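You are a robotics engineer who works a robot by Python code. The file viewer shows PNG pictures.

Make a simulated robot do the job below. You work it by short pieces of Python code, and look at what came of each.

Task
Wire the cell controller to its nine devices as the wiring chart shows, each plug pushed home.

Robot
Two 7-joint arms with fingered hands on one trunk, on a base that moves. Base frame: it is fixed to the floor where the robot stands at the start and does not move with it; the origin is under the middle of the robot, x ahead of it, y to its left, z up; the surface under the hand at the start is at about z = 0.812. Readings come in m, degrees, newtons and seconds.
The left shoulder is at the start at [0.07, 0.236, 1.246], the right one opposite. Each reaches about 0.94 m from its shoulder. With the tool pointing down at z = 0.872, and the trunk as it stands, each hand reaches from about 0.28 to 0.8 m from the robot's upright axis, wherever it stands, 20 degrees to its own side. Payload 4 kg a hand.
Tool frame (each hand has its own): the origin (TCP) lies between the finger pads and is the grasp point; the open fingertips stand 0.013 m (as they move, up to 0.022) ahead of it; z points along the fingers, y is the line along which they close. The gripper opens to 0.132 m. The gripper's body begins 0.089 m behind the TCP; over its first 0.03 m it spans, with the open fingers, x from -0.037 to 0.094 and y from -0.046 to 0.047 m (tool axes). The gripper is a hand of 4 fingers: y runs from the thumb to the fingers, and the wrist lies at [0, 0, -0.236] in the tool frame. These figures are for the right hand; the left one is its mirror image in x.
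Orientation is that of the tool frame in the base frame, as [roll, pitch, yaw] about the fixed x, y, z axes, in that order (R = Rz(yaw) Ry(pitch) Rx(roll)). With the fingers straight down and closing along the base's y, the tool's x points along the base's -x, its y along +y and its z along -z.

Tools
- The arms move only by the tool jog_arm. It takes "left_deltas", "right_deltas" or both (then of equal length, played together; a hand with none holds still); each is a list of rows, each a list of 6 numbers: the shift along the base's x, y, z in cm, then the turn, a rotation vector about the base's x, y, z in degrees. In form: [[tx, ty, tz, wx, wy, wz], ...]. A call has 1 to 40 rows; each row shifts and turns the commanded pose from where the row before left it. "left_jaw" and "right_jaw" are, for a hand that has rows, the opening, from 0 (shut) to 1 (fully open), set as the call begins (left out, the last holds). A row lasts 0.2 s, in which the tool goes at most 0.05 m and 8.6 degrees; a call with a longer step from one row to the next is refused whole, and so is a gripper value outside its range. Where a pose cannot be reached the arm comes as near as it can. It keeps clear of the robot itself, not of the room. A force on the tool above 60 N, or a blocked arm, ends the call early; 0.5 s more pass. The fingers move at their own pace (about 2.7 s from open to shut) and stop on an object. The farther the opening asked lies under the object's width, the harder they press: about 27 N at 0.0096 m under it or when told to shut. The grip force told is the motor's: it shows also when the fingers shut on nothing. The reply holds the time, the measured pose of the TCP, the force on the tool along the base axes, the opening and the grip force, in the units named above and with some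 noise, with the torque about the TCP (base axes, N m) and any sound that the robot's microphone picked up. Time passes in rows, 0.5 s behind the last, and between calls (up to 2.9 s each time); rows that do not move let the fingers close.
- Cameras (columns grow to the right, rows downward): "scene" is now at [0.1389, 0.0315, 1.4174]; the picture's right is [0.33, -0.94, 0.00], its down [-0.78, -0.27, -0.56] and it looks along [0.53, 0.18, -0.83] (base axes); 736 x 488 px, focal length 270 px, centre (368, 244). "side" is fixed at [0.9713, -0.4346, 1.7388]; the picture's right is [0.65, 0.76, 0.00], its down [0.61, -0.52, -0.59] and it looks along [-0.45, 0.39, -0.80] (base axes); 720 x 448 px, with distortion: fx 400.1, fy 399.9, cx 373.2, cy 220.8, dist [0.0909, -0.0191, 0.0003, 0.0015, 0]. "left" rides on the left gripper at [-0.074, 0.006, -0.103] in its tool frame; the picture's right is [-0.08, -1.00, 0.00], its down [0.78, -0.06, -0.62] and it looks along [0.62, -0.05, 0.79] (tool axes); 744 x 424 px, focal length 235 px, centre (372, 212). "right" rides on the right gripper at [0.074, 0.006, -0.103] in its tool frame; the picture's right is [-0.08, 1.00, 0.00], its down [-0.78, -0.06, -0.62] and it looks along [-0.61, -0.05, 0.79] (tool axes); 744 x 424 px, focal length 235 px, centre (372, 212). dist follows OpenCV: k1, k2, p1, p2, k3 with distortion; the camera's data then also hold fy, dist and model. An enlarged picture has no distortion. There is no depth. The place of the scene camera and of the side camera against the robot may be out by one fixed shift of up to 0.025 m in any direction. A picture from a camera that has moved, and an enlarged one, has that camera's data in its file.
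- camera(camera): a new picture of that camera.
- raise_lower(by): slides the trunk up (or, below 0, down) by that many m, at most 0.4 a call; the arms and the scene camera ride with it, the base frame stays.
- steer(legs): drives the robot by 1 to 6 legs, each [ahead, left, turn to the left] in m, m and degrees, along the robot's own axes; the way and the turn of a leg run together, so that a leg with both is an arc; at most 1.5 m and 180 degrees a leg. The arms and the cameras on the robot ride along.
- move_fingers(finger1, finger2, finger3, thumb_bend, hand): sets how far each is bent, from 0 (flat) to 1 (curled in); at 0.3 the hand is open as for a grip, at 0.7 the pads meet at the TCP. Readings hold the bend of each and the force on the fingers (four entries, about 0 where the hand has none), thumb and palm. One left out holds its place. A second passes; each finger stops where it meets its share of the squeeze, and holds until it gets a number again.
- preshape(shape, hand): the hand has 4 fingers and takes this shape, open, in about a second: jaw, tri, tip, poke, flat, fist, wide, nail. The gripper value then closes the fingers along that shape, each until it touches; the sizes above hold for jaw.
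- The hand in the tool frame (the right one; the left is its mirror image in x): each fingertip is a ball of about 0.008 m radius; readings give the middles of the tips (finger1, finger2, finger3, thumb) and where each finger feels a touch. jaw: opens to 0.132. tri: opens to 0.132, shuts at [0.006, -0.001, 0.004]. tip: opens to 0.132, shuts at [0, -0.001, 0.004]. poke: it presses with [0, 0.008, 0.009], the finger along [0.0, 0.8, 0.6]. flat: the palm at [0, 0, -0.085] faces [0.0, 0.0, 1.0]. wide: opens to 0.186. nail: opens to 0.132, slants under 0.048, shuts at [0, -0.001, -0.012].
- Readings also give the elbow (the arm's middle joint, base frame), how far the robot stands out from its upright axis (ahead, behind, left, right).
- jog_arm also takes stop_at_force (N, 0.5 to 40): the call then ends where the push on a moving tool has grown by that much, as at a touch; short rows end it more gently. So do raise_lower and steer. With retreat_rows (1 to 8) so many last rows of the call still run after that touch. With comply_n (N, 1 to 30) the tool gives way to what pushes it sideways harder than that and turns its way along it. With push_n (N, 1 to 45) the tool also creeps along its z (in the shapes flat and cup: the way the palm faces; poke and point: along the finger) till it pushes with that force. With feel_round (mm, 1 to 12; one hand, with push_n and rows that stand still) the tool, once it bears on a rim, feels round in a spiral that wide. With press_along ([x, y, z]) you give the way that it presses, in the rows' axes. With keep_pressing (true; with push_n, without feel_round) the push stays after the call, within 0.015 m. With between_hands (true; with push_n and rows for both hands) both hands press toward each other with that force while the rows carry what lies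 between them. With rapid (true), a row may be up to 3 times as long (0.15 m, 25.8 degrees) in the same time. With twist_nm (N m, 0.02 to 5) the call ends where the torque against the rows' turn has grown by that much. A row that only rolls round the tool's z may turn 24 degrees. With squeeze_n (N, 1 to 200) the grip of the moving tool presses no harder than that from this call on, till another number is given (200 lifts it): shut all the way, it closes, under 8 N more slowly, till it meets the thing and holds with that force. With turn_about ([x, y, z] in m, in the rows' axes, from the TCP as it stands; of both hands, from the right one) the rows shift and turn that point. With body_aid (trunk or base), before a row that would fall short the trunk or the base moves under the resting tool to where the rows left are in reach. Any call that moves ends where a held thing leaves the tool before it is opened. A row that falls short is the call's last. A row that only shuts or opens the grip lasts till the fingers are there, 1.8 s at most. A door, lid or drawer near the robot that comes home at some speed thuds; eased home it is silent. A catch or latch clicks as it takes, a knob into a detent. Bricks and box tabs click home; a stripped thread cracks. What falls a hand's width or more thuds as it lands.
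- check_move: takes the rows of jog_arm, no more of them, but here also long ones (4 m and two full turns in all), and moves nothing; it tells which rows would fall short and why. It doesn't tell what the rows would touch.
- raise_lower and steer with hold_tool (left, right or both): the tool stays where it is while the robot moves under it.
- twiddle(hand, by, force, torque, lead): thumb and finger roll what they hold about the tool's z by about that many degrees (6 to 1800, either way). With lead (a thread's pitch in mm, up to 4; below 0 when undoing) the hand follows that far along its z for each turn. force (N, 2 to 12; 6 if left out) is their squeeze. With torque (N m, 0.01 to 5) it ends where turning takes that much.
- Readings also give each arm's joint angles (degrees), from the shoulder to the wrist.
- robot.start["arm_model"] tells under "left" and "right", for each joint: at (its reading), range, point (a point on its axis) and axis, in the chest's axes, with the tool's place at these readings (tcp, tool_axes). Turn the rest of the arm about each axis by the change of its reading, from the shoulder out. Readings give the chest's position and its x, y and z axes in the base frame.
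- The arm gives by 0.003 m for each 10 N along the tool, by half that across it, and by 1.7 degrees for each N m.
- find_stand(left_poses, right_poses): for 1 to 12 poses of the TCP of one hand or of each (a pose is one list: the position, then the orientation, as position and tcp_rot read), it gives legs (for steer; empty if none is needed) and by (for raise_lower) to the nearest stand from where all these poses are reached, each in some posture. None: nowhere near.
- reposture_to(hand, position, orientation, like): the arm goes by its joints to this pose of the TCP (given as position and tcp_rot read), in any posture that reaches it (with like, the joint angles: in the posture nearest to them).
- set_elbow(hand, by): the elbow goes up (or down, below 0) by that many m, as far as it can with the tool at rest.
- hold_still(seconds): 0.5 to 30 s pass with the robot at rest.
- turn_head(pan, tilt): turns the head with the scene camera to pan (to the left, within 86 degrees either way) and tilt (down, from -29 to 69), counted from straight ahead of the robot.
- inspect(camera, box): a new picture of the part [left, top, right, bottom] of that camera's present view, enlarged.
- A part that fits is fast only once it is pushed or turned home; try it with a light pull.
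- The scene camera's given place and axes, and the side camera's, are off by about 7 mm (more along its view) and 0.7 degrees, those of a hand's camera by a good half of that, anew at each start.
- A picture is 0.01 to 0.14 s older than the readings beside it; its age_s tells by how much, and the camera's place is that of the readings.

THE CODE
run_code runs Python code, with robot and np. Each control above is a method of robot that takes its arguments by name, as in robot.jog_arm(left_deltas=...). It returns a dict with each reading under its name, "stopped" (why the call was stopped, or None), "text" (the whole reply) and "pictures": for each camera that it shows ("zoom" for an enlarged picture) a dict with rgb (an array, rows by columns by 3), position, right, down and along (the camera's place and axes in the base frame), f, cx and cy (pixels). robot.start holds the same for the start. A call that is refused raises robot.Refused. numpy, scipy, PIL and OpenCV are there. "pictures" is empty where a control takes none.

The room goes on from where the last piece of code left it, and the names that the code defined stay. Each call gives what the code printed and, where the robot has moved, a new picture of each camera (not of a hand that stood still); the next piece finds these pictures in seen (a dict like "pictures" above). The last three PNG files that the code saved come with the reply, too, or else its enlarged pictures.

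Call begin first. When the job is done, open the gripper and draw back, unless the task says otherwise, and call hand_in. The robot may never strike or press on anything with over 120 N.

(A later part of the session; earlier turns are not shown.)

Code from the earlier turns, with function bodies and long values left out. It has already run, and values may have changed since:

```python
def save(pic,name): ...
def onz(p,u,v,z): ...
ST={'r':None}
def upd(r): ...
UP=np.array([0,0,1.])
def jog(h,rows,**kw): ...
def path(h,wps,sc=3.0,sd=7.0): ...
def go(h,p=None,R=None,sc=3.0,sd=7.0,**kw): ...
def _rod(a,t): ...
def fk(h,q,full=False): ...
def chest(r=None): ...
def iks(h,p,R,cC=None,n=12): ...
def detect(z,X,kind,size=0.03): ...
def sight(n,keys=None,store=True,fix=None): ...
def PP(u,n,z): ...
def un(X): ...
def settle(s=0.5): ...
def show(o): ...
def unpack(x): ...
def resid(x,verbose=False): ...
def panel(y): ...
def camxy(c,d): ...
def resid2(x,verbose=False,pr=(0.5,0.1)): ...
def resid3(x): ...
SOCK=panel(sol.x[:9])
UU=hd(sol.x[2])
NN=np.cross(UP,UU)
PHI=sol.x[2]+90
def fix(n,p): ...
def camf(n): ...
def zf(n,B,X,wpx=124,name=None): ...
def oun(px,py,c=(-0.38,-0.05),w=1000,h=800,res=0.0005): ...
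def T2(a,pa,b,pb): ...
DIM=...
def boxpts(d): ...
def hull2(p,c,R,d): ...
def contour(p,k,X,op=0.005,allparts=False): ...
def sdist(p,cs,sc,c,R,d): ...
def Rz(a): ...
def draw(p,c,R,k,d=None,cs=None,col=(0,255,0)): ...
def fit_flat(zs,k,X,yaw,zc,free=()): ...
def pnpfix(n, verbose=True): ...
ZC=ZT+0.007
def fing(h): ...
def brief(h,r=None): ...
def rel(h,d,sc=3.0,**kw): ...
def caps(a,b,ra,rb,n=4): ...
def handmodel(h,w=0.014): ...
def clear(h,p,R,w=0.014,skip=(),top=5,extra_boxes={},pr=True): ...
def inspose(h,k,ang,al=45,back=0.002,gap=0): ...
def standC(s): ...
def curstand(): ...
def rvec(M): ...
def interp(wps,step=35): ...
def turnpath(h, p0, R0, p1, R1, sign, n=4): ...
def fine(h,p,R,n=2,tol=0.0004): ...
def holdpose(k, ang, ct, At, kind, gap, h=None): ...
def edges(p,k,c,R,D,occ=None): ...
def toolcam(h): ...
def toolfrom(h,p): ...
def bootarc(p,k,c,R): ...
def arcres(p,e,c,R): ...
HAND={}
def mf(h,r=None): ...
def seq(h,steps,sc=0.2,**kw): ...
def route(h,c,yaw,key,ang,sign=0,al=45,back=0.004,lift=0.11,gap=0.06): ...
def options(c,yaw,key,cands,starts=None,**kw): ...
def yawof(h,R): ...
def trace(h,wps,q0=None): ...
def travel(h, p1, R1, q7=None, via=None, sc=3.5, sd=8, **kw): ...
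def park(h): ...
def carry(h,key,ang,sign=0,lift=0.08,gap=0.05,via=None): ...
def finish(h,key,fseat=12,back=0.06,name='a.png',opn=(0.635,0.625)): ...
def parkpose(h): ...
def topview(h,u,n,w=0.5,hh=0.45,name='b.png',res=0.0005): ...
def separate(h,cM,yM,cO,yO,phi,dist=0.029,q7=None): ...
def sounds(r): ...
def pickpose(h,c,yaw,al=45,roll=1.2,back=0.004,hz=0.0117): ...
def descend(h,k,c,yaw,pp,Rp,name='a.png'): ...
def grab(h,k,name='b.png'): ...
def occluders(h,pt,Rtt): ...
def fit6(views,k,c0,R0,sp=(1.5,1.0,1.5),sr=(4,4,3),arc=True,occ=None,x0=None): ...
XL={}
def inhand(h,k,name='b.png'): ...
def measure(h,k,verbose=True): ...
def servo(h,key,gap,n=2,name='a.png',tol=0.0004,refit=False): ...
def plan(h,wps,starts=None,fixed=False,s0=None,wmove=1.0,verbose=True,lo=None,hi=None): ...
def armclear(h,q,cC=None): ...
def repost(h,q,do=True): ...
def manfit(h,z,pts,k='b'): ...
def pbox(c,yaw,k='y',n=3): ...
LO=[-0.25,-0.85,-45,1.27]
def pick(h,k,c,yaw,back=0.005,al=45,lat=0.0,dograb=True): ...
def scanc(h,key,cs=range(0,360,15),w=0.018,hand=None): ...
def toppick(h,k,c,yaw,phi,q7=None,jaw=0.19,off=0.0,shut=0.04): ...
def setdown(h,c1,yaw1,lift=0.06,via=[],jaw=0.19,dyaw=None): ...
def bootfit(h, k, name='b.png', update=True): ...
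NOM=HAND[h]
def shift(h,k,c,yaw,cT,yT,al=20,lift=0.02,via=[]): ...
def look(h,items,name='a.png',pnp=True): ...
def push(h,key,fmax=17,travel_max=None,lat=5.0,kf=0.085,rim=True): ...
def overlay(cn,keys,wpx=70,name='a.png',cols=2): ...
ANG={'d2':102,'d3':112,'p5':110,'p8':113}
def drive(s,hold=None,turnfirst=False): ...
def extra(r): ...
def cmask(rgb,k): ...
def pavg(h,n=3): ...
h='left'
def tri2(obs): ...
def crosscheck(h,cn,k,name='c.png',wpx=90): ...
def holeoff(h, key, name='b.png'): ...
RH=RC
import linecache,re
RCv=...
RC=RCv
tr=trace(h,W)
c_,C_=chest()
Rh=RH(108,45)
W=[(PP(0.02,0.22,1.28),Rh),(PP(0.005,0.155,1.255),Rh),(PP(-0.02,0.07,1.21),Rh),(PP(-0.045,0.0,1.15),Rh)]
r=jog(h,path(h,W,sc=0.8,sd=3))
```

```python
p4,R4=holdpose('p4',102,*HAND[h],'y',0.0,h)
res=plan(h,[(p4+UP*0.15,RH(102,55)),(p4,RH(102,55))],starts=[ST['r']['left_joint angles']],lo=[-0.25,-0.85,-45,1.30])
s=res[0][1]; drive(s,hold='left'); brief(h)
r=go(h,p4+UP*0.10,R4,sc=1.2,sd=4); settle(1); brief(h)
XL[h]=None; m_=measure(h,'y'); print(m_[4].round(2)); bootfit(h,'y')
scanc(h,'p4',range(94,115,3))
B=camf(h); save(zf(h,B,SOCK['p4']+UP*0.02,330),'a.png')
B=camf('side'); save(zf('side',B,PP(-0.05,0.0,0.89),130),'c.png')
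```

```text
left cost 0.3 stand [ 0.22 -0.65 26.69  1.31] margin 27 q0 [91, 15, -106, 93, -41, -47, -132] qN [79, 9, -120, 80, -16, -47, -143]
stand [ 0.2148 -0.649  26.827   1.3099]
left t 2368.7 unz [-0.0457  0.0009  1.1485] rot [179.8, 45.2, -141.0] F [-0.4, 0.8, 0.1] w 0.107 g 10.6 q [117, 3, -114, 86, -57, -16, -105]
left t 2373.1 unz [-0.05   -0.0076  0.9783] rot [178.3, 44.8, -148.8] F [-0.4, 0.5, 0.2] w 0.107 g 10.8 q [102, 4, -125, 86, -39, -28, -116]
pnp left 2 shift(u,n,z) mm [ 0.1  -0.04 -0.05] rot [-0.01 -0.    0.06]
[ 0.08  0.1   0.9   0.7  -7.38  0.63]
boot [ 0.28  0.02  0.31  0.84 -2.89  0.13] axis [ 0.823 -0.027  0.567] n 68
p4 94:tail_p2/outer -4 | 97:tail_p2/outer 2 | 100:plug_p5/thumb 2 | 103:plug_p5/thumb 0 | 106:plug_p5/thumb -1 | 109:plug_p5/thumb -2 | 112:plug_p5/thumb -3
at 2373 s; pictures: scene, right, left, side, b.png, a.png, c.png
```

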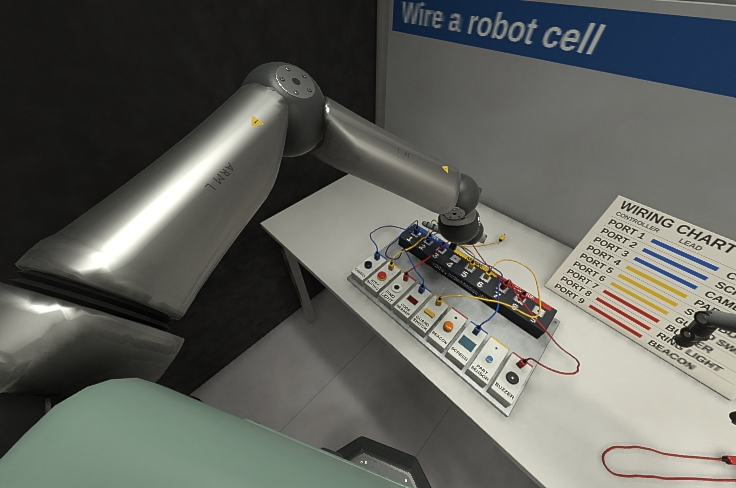

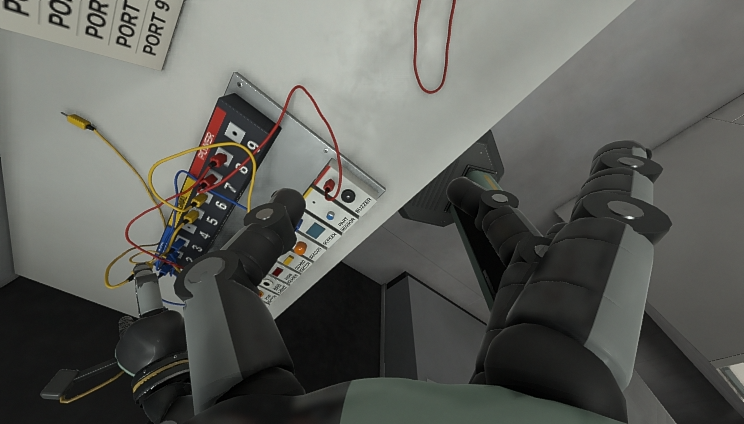

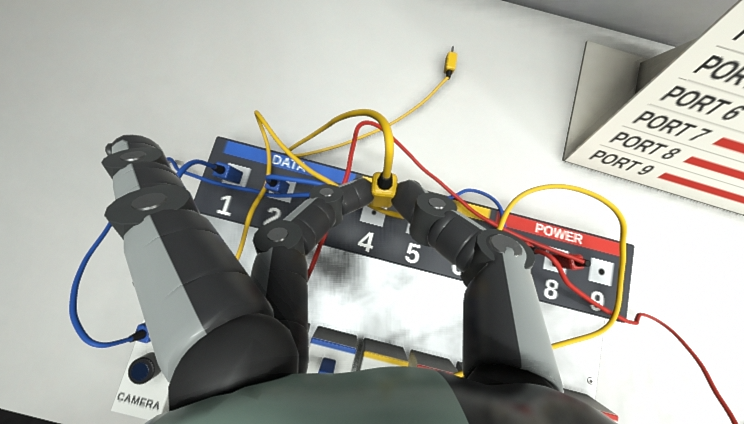

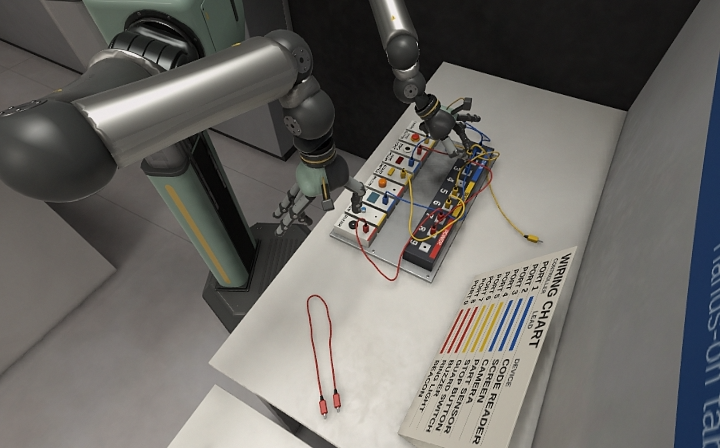

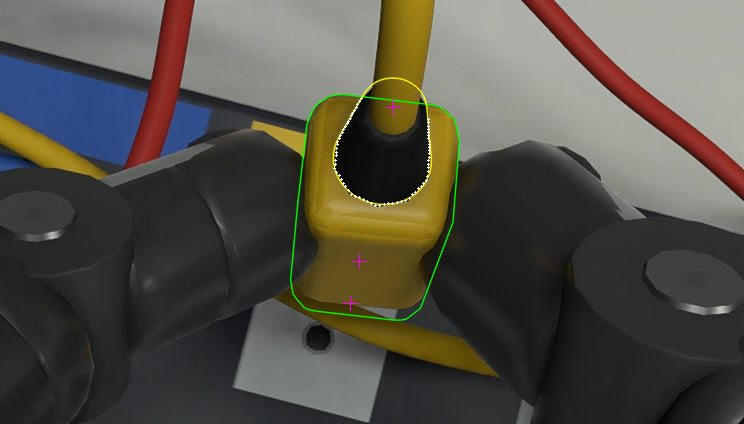

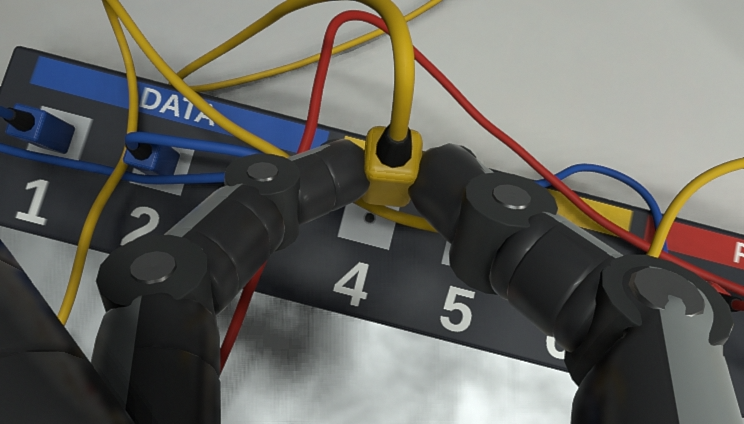

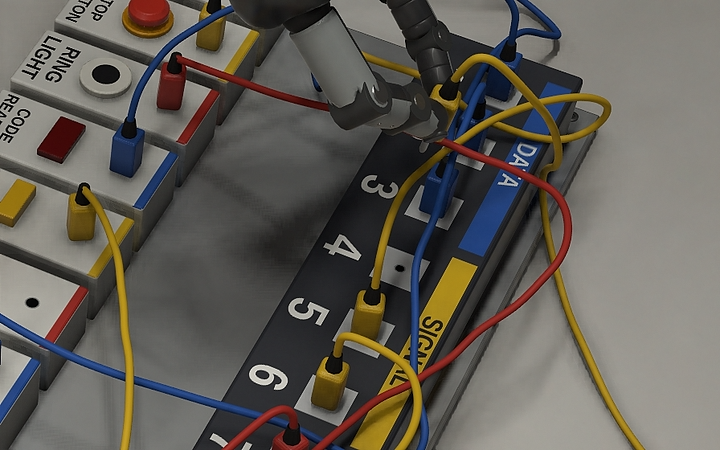

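```python
p4,R4=holdpose('p4',99,*HAND[h],'y',0.0,h); clear(h,p4,R4,0.018,skip=('p4',),top=7); clear(h,p4+UP*0.02-NN*0.03,R4,0.018,skip=('p4',),top=7)
r=go(h,p4+UP*0.10-NN*0.032,R4,sc=1,sd=3); r=go(h,p4+UP*0.05-NN*0.032,R4,sc=0.8,sd=3,stop_at_force=3); settle(); bootfit(h,'y',name='a.png')
p4,R4=holdpose('p4',99,*HAND[h],'y',0.0,h)
r=go(h,p4+UP*0.022-NN*0.030,R4,sc=0.5,sd=3,stop_at_force=3); settle(); brief(h); bootfit(h,'y')
B=camf('side'); save(zf('side',B,PP(-0.05,0.0,0.89),130),'c.png')
```

```text
clear: plug_p5/thumb 2.3, plug_p5/ttip 2.8, ctrl/outer 2.8, tail_p2/outer 5.1, plug_p3/fing 7.2, tail_p5/thumb 7.7, plug_p3/ftip 8.2
clear: tail_d4/palm 22.7, plug_p5/ttip 25.7, tail_d5/palm 25.9, ctrl/ttip 28.7, tail_p5/ttip 29.5, tail_d4/outer 30.0, ctrl/ftip 30.4
boot [ 0.37  0.13 -0.9  -0.62  2.79  0.24] axis [ 0.795 -0.034  0.606] n 69
left t 2379.4 unz [-0.0517 -0.0393  0.9016] rot [176.7, 52.8, -153.9] F [-0.1, -1.1, -0.1] w 0.107 g 11.3 q [90, 10, -128, 91, -20, -46, -134]
boot [ 0.42  0.08 -0.14 -0.74  0.15  0.19] axis [ 0.793 -0.037  0.608] n 68
at 2379 s; pictures: scene, left, side, a.png, b.png, c.png
```

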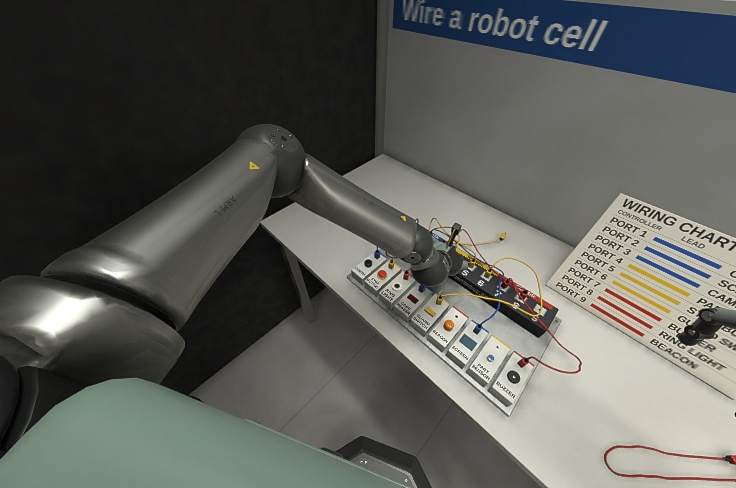

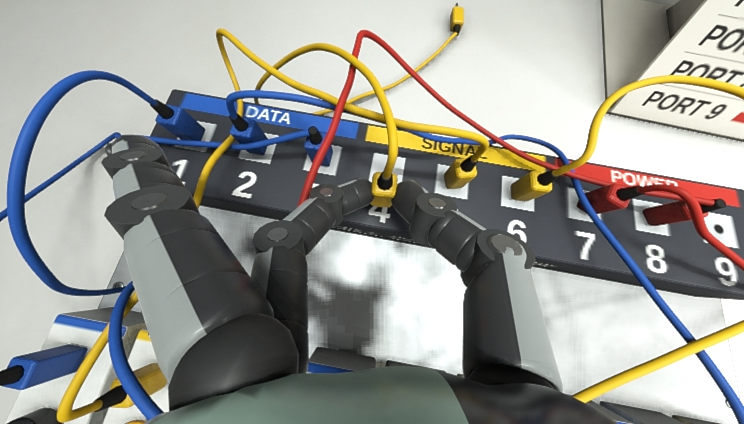

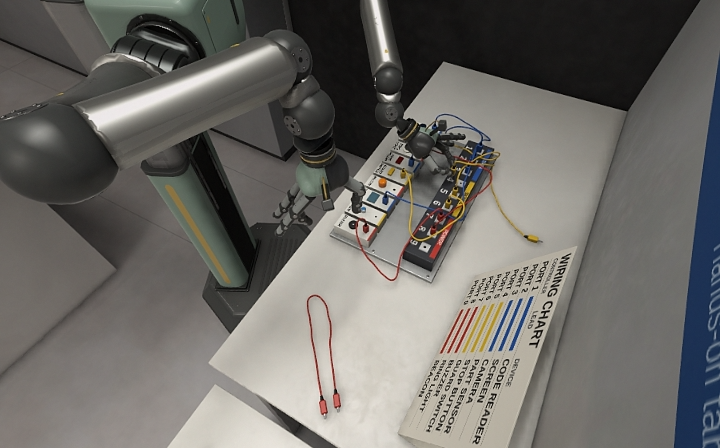

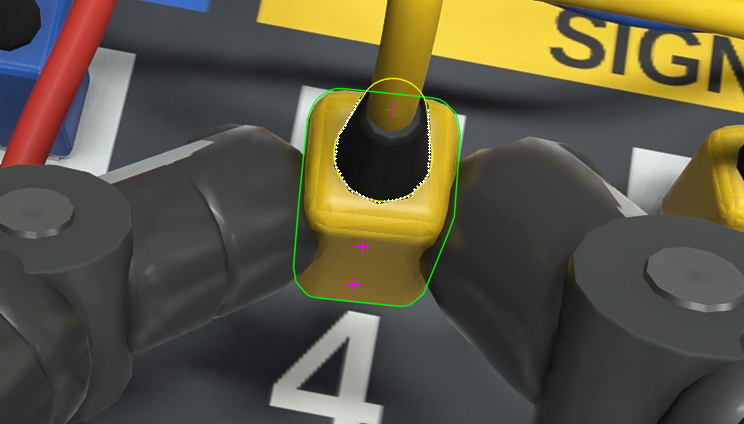

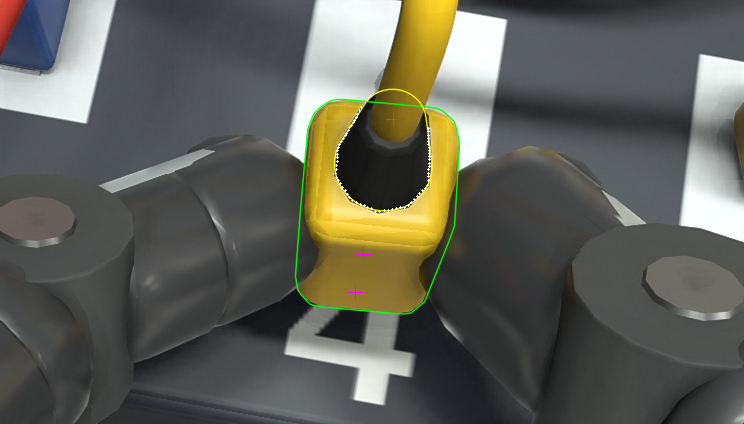

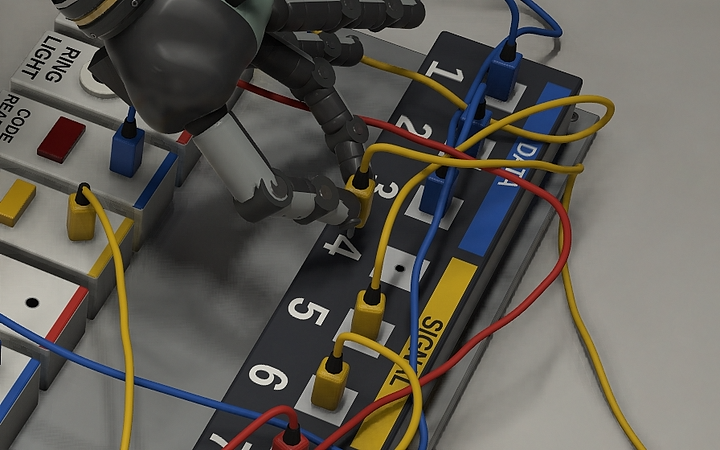

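```python
p4,R4=holdpose('p4',99,*HAND[h],'y',0.0,h)
r=go(h,p4+UP*0.019-NN*0.028,R4,sc=0.4,sd=3,stop_at_force=3)
r=go(h,p4+UP*0.019+NN*0.001,R4,sc=0.4,sd=3,stop_at_force=3); settle(); brief(h); print(mf(h).round(1)); bootfit(h,'y',name='a.png')
pnpfix(h); z_,X_=holeoff(h,'p4','b.png')
B=camf('side'); save(zf('side',B,PP(-0.05,0.0,0.89),130),'c.png')
```

```text
left t 2382.9 unz [-0.05   -0.007   0.8984] rot [176.3, 52.5, -154.0] F [0.7, -0.9, -0.4] w 0.107 g 11.5 q [88, 7, -126, 83, -21, -42, -135]
[ 0.1 -0.4  0.2]
boot [-0.03 -0.06 -0.07  0.4   0.31 -0.32] axis [ 0.79  -0.032  0.612] n 68
axis at socket plane (no pnp) mm [-0.38  2.08  0.  ]
at 2383 s; pictures: scene, left, side, a.png, b.png, c.png
```

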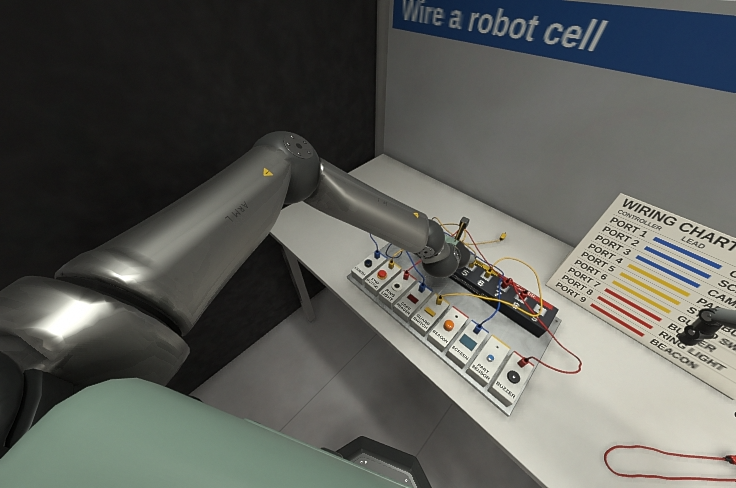

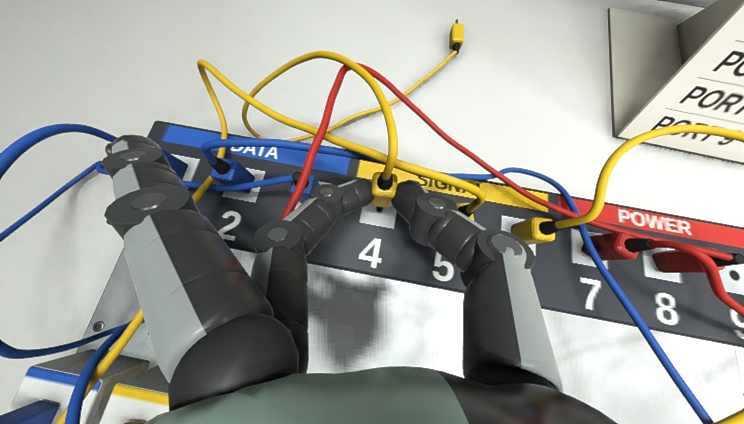

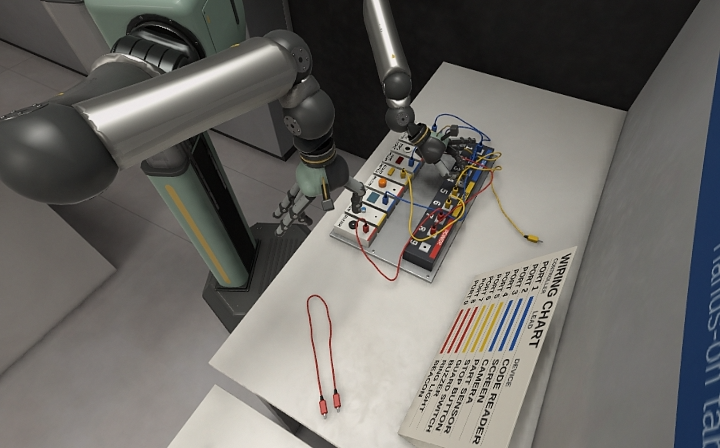

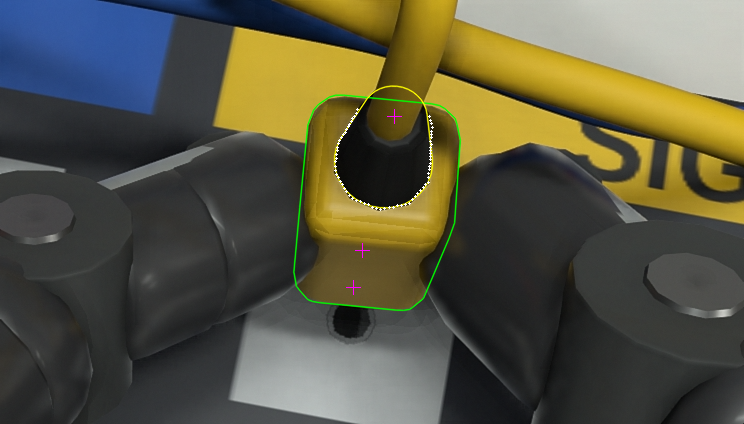

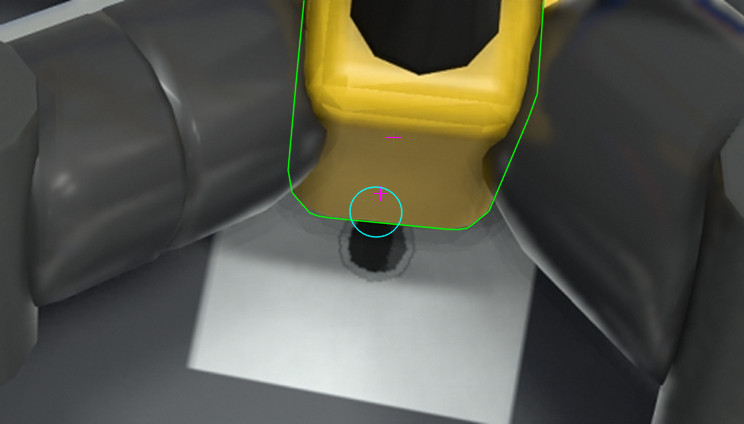

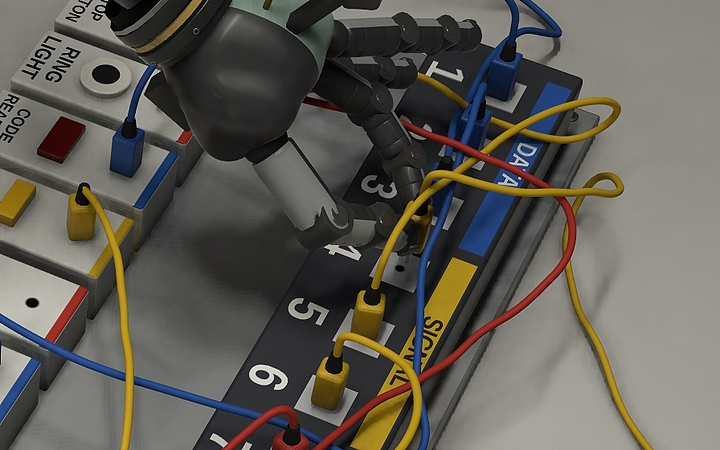

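```python
H_=onz(z_,377,245,SOCK['p4'][2]); d=H_-X_; print((un(H_)-un(X_))*1000)
r=rel(h,d*[1,1,0]-UP*0.0035,sc=0.25); settle(); bootfit(h,'y',name='a.png'); z_,X_=holeoff(h,'p4','b.png')
p_,R_=pavg(h); a=R_@HAND[h][1][:,0]; print('tilt',np.degrees([a@UU,a@NN]).round(1),'tip z gap',((p_+R_@HAND[h][0]+a*(DIM['y']['L']/2+DIM['y']['pin']))[2]-SOCK['p4'][2])*1000)
```

```text
[ 0.5402 -2.5804  0.    ]
boot [ 0.05  0.05  0.01  1.01 -0.18  0.34] axis [ 0.792 -0.038  0.609] n 68
axis at socket plane (no pnp) mm [-0.02 -0.82  0.  ]
tilt [-0.1 -0.1] tip z gap 0.6261770319190285
at 2386 s; pictures: scene, left, side, a.png, b.png
```

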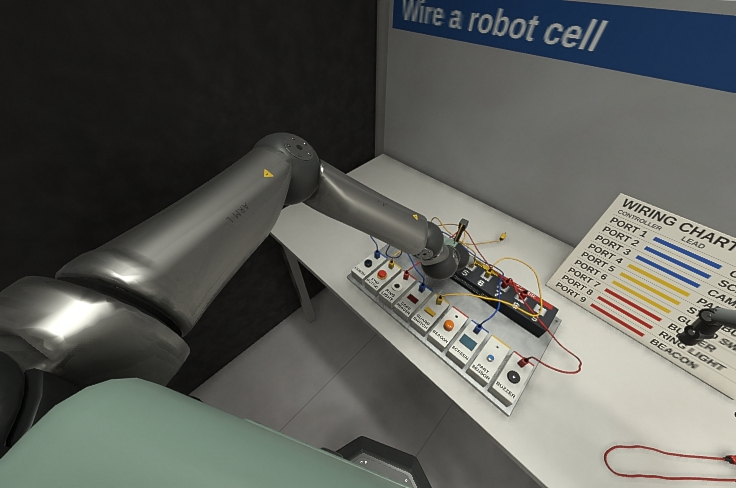

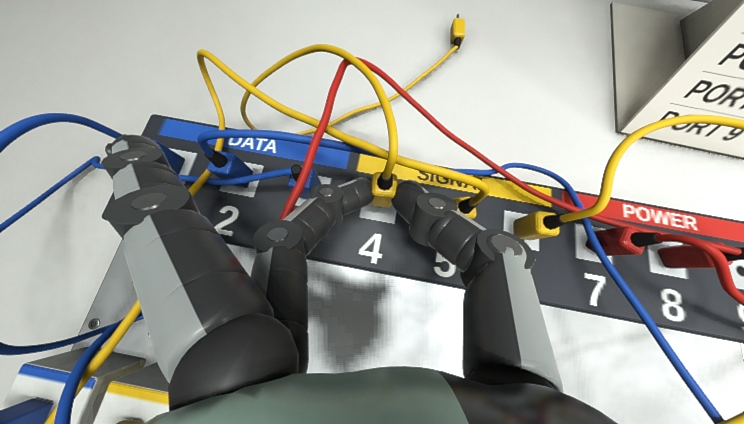

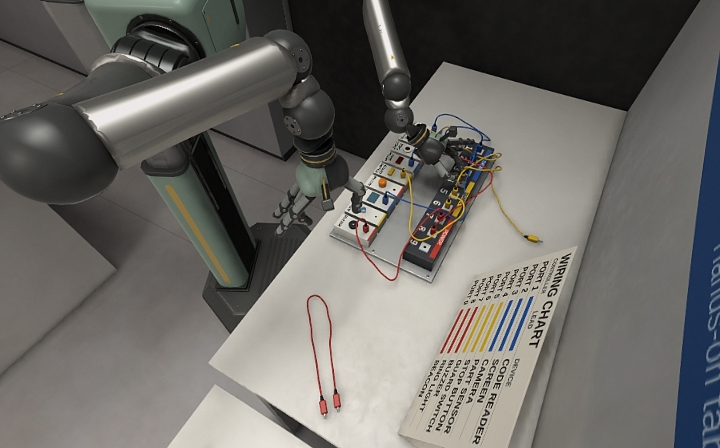

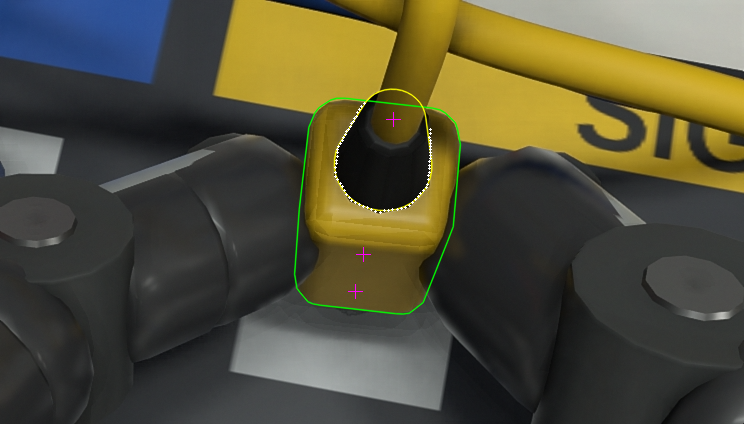

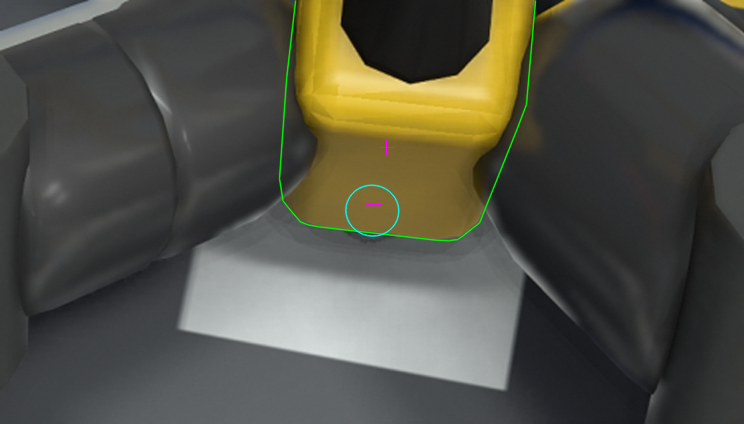

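```python
zs=SOCK['p4'][2]; A_=onz(z_,178,329,zs); B_=onz(z_,507,390,zs); H_=(A_+B_)/2+NN*np.linalg.norm(B_-A_)/2; print(np.linalg.norm(B_-A_),(un(H_)-un(X_))*1000)
d=(H_-X_)*[1,1,0]
if np.linalg.norm(d)<0.0012:
    r=rel(h,d*0.8+UP*0.001); snap=push(h,'p4',rim=False); print(snap); brief(h)
B=camf(h); save(zf(h,B,SOCK['p4']+UP*0.02,124),'a.png')
```

```text
0.024806876516915093 [-0.1828  0.6538  0.    ]
   >> heard: snap
2.0/0.8:(r-0.2,f0.0,-0.1) 4.0/4.3:(r-0.1,f0.4,0.2) 6.0/5.1:(r0.3,f-0.2,0.7) 8.0/7.3:(r0.0,f-0.4,2.6) 9.3/7.6:(r0.1,f-0.9,3.6) 10.6/9.2:(r0.2,f-0.7,2.5) 11.9/9.8:(r-0.1,f-0.7,3.1) 13.2/10.4:(r0.2,f-0.7,4.6) 14.5/11.6:(r0.4,f-1.4,6.6) 15.8/11.9:(r-0.1,f-1.3,7.2) 17.1/12.5:(r-0.6,f-1.5,8.7) 18.4/13.5:(r-0.1,f-1.9,10.1) 19.7/16.7:(r-0.2,f-2.1,10.7) 21.0/17.6:(r-0.0,f-2.1,8.9)
fingers w 0.1067 g 12.9 [[-0.0232, 0.1038, -0.0127], [0.0008, 0.0109, 0.0048], [0.0218, 0.1032, -0.0125], [-0.0005, -0.0145, 0.003]] [0.0, 0.68, 0.0, 0.66] [0.0, 12.6, 0.0, 0.0, 12.5, 0.0]
True
left t 2402.5 unz [-0.0501 -0.0069  0.8782] rot [176.3, 52.5, -153.6] F [-2.8, -1.0, 9.9] w 0.1067 g 12.9 q [86, 6, -128, 80, -19, -41, -136]
at 2403 s; pictures: scene, left, side, a.png
```

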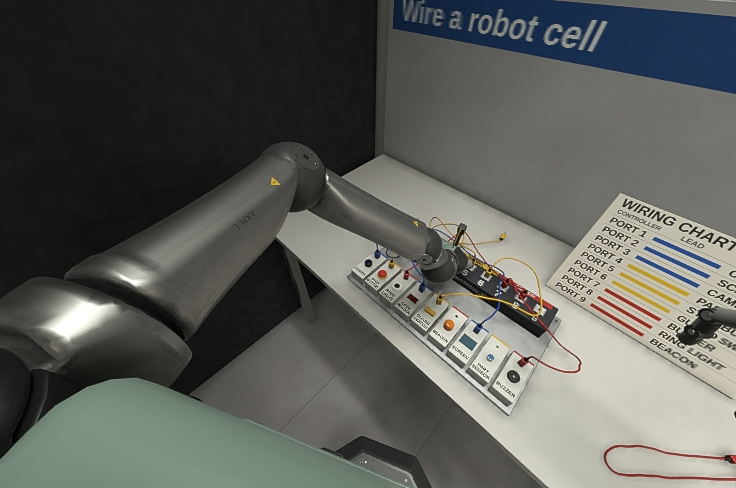

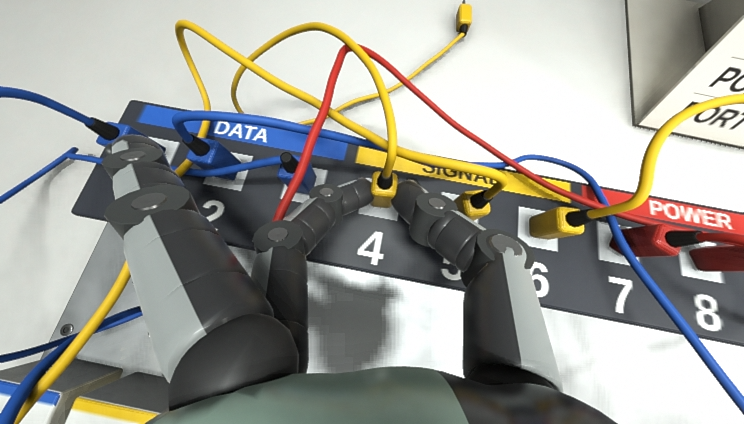

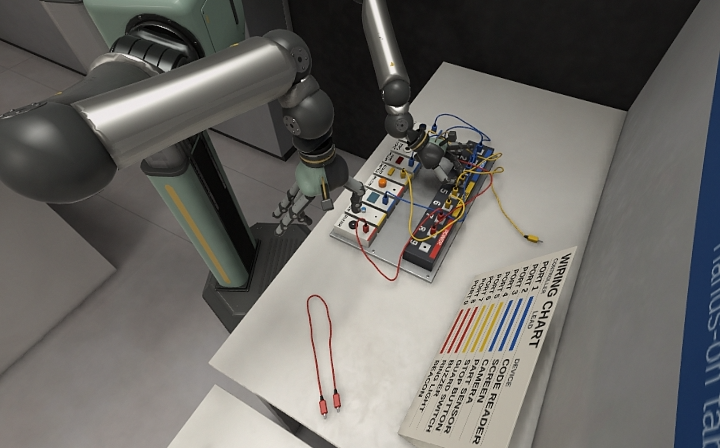

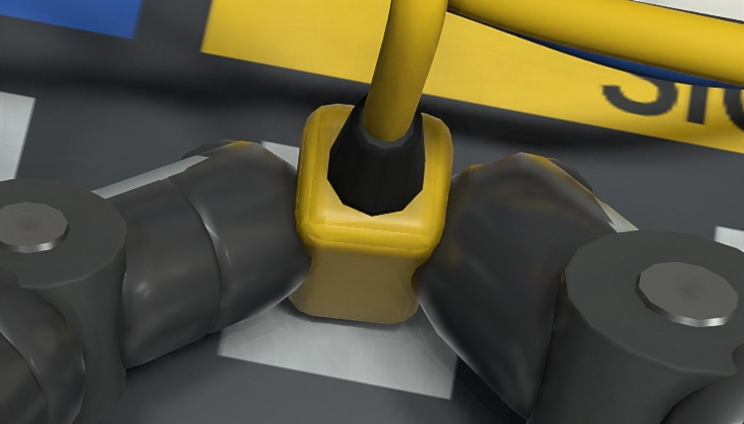

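```python
finish(h,'p4',fseat=11,opn=(0.65,0.635),back=0.06); ANG['p4']=99
r=rel(h,UP*0.11,sc=1.5,stop_at_force=4); r=upd(robot.preshape(shape='tip',hand=h))
r=go(h,PP(0.02,0.06,1.09),RH(105,50),sc=2.5,jaw=0.18); settle(); brief(h)
topview(h,0.03,0.06,0.6,0.55,'b.png')
B=camf('side'); save(zf('side',B,PP(0.0,0.03,0.88),220),'c.png')
```

```text
Fz 8.9 11.6 | 8.5 4.6 4.4 2.8 0.5 -1.6 | -1.6
[0.0, 0.0, 0.1, 0.0, 0.0, 0.0]
left t 2419.9 unz [-0.0413 -0.062   0.9647] rot [176.2, 52.3, -153.8] F [1.0, -0.8, -0.3] w 0.1129 g 0.1 q [95, 14, -120, 102, -35, -48, -126]
pnp left 2 shift(u,n,z) mm [-0.77 -1.4  -0.34] rot [0.02 0.07 0.  ]
pnp scene 2 shift(u,n,z) mm [-2.55 -1.59  0.4 ] rot [0.16 0.16 0.13]
left t 2428.1 unz [0.0203 0.0603 1.0898] rot [-180.0, 49.9, -143.9] F [0.4, -0.4, 0.2] w 0.0233 g 0.0 q [101, -6, -105, 70, -56, -30, -119]
at 2428 s; pictures: scene, left, side, a.png, b.png, c.png
```

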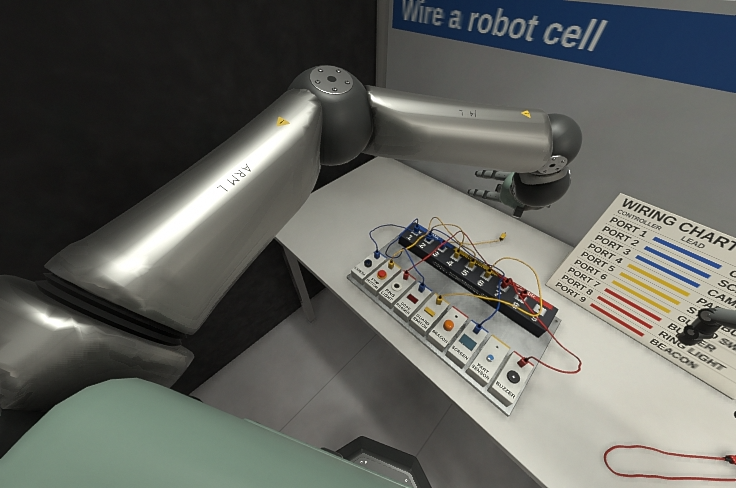

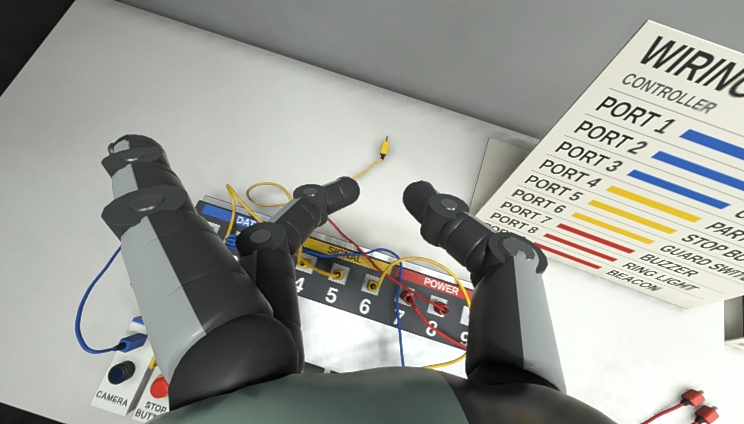

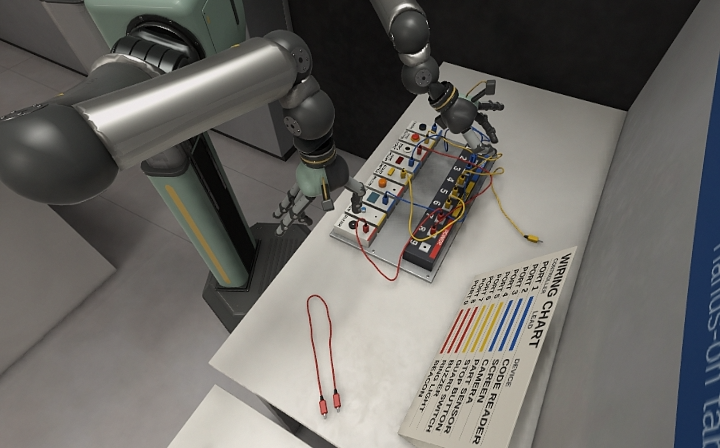

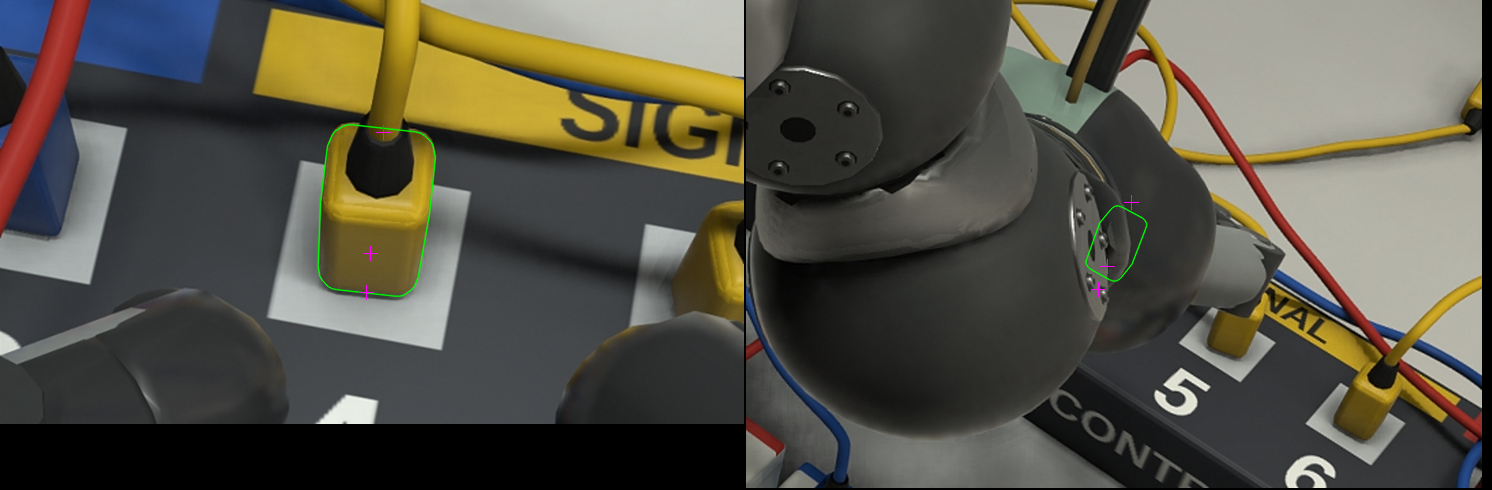

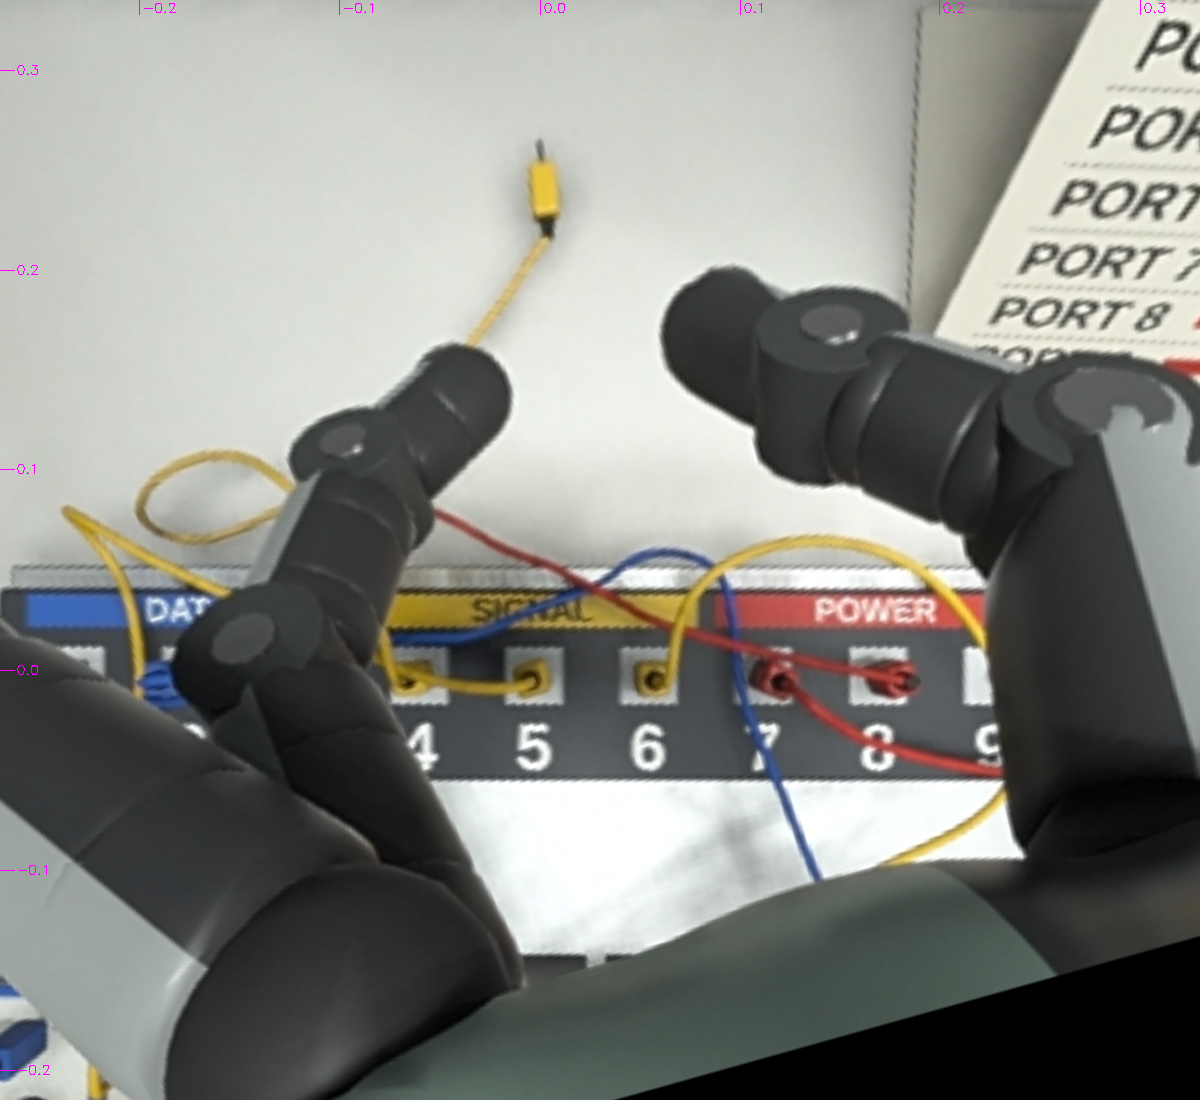

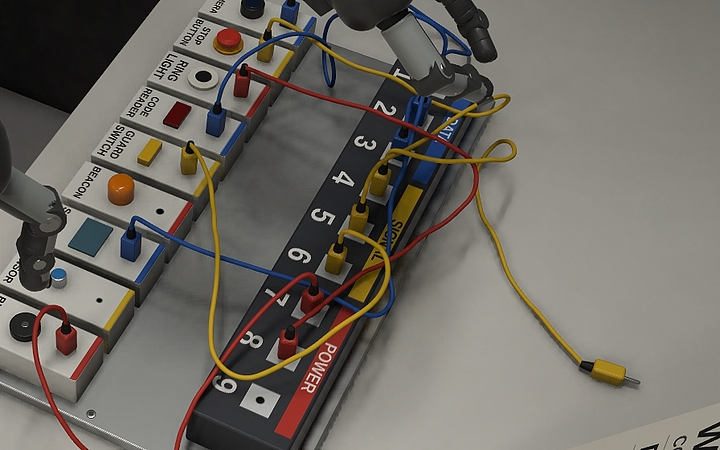

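```python
(c,yaw),=look(h,[('y',PP(0.002,0.24,ZC),PHI-90+95)],name='c.png')
pp,Rp=pickpose(h,c,yaw,back=0.005); clear(h,pp,Rp,0.024,skip=('table',))
q=ST['r']['left_joint angles']
res=plan(h,[(pp+UP*0.15,Rp),(pp,Rp)],starts=[[80,30,-100,80,-50,10,30]],lo=LO)
scanc(h,'d8',range(85,200,5),hand=NOM)
for a in (110,120):
    pd,Rd=holdpose('d8',a,*NOM,'y',0.0,h); print(a); plan(h,[(pd+UP*0.12,Rd),(pd,Rd)],starts=[q],lo=LO,hi=[0.45,-0.48,45,1.445])
r=travel(h,PP(-0.02,0.12,1.11),Rp,q7=30,jaw=0.18); brief(h)
```

```text
y [0.0022 0.2375 0.8073] yaw 26.4 panel 95.0 err 0.13
clear: plate/cam 29.7, ctrl/cam 41.7, tail_p5/wrist 44.4, tail_p6/wrist 49.0, plug_p5/wrist 61.4
left cost 0.2 stand [ 0.24 -0.55 12.97  1.27] margin 31 q0 [91, 15, -108, 65, -40, -22, 39] qN [76, 8, -114, 48, -24, -19, 33]
d8 85:feat6/outer -6 | 90:feat6/outer -9 | 95:feat6/outer -9 | 100:feat6/outer -6 | 105:feat6/outer -1 | 110:plug_d9/thumb 1 | 115:tail_d9/thumb -3 | 120:tail_d9/thumb -7 | 125:tail_d9/thumb -12 | 130:tail_d9/thumb -12 | 135:tail_d9/thumb -12 | 140:tail_d9/thumb -7 | 145:tail_d9/thumb -6 | 150:tail_d9/thumb -6 | 155:tail_d9/thumb -2 | 160:tail_d9/thumb 3 | 165:feat8/ftip 4 | 170:feat8/ftip 4 | 175:feat8/ftip 4 | 180:feat8/ftip 5 | 185:feat8/ftip 5 | 190:feat8/ftip 6 | 195:feat8/ftip 8
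110
left cost 0.3 stand [ 0.41 -0.78 24.71  1.33] margin 27 q0 [92, 8, -112, 91, -57, -44, -109] qN [79, 6, -118, 80, -38, -48, -123]
120
left cost 0.4 stand [ 0.45 -0.76 25.64  1.4 ] margin 28 q0 [71, 11, -97, 83, -55, -61, -122] qN [66, 5, -113, 68, -31, -54, -131]
left t 2434.1 unz [-0.0207  0.1204  1.1087] rot [178.2, -44.9, 27.6] F [0.9, 0.4, -0.4] w 0.0233 g 0.1 q [74, -8, -46, 48, -50, -52, -13]
at 2434 s; pictures: scene, left, side, c.png
```

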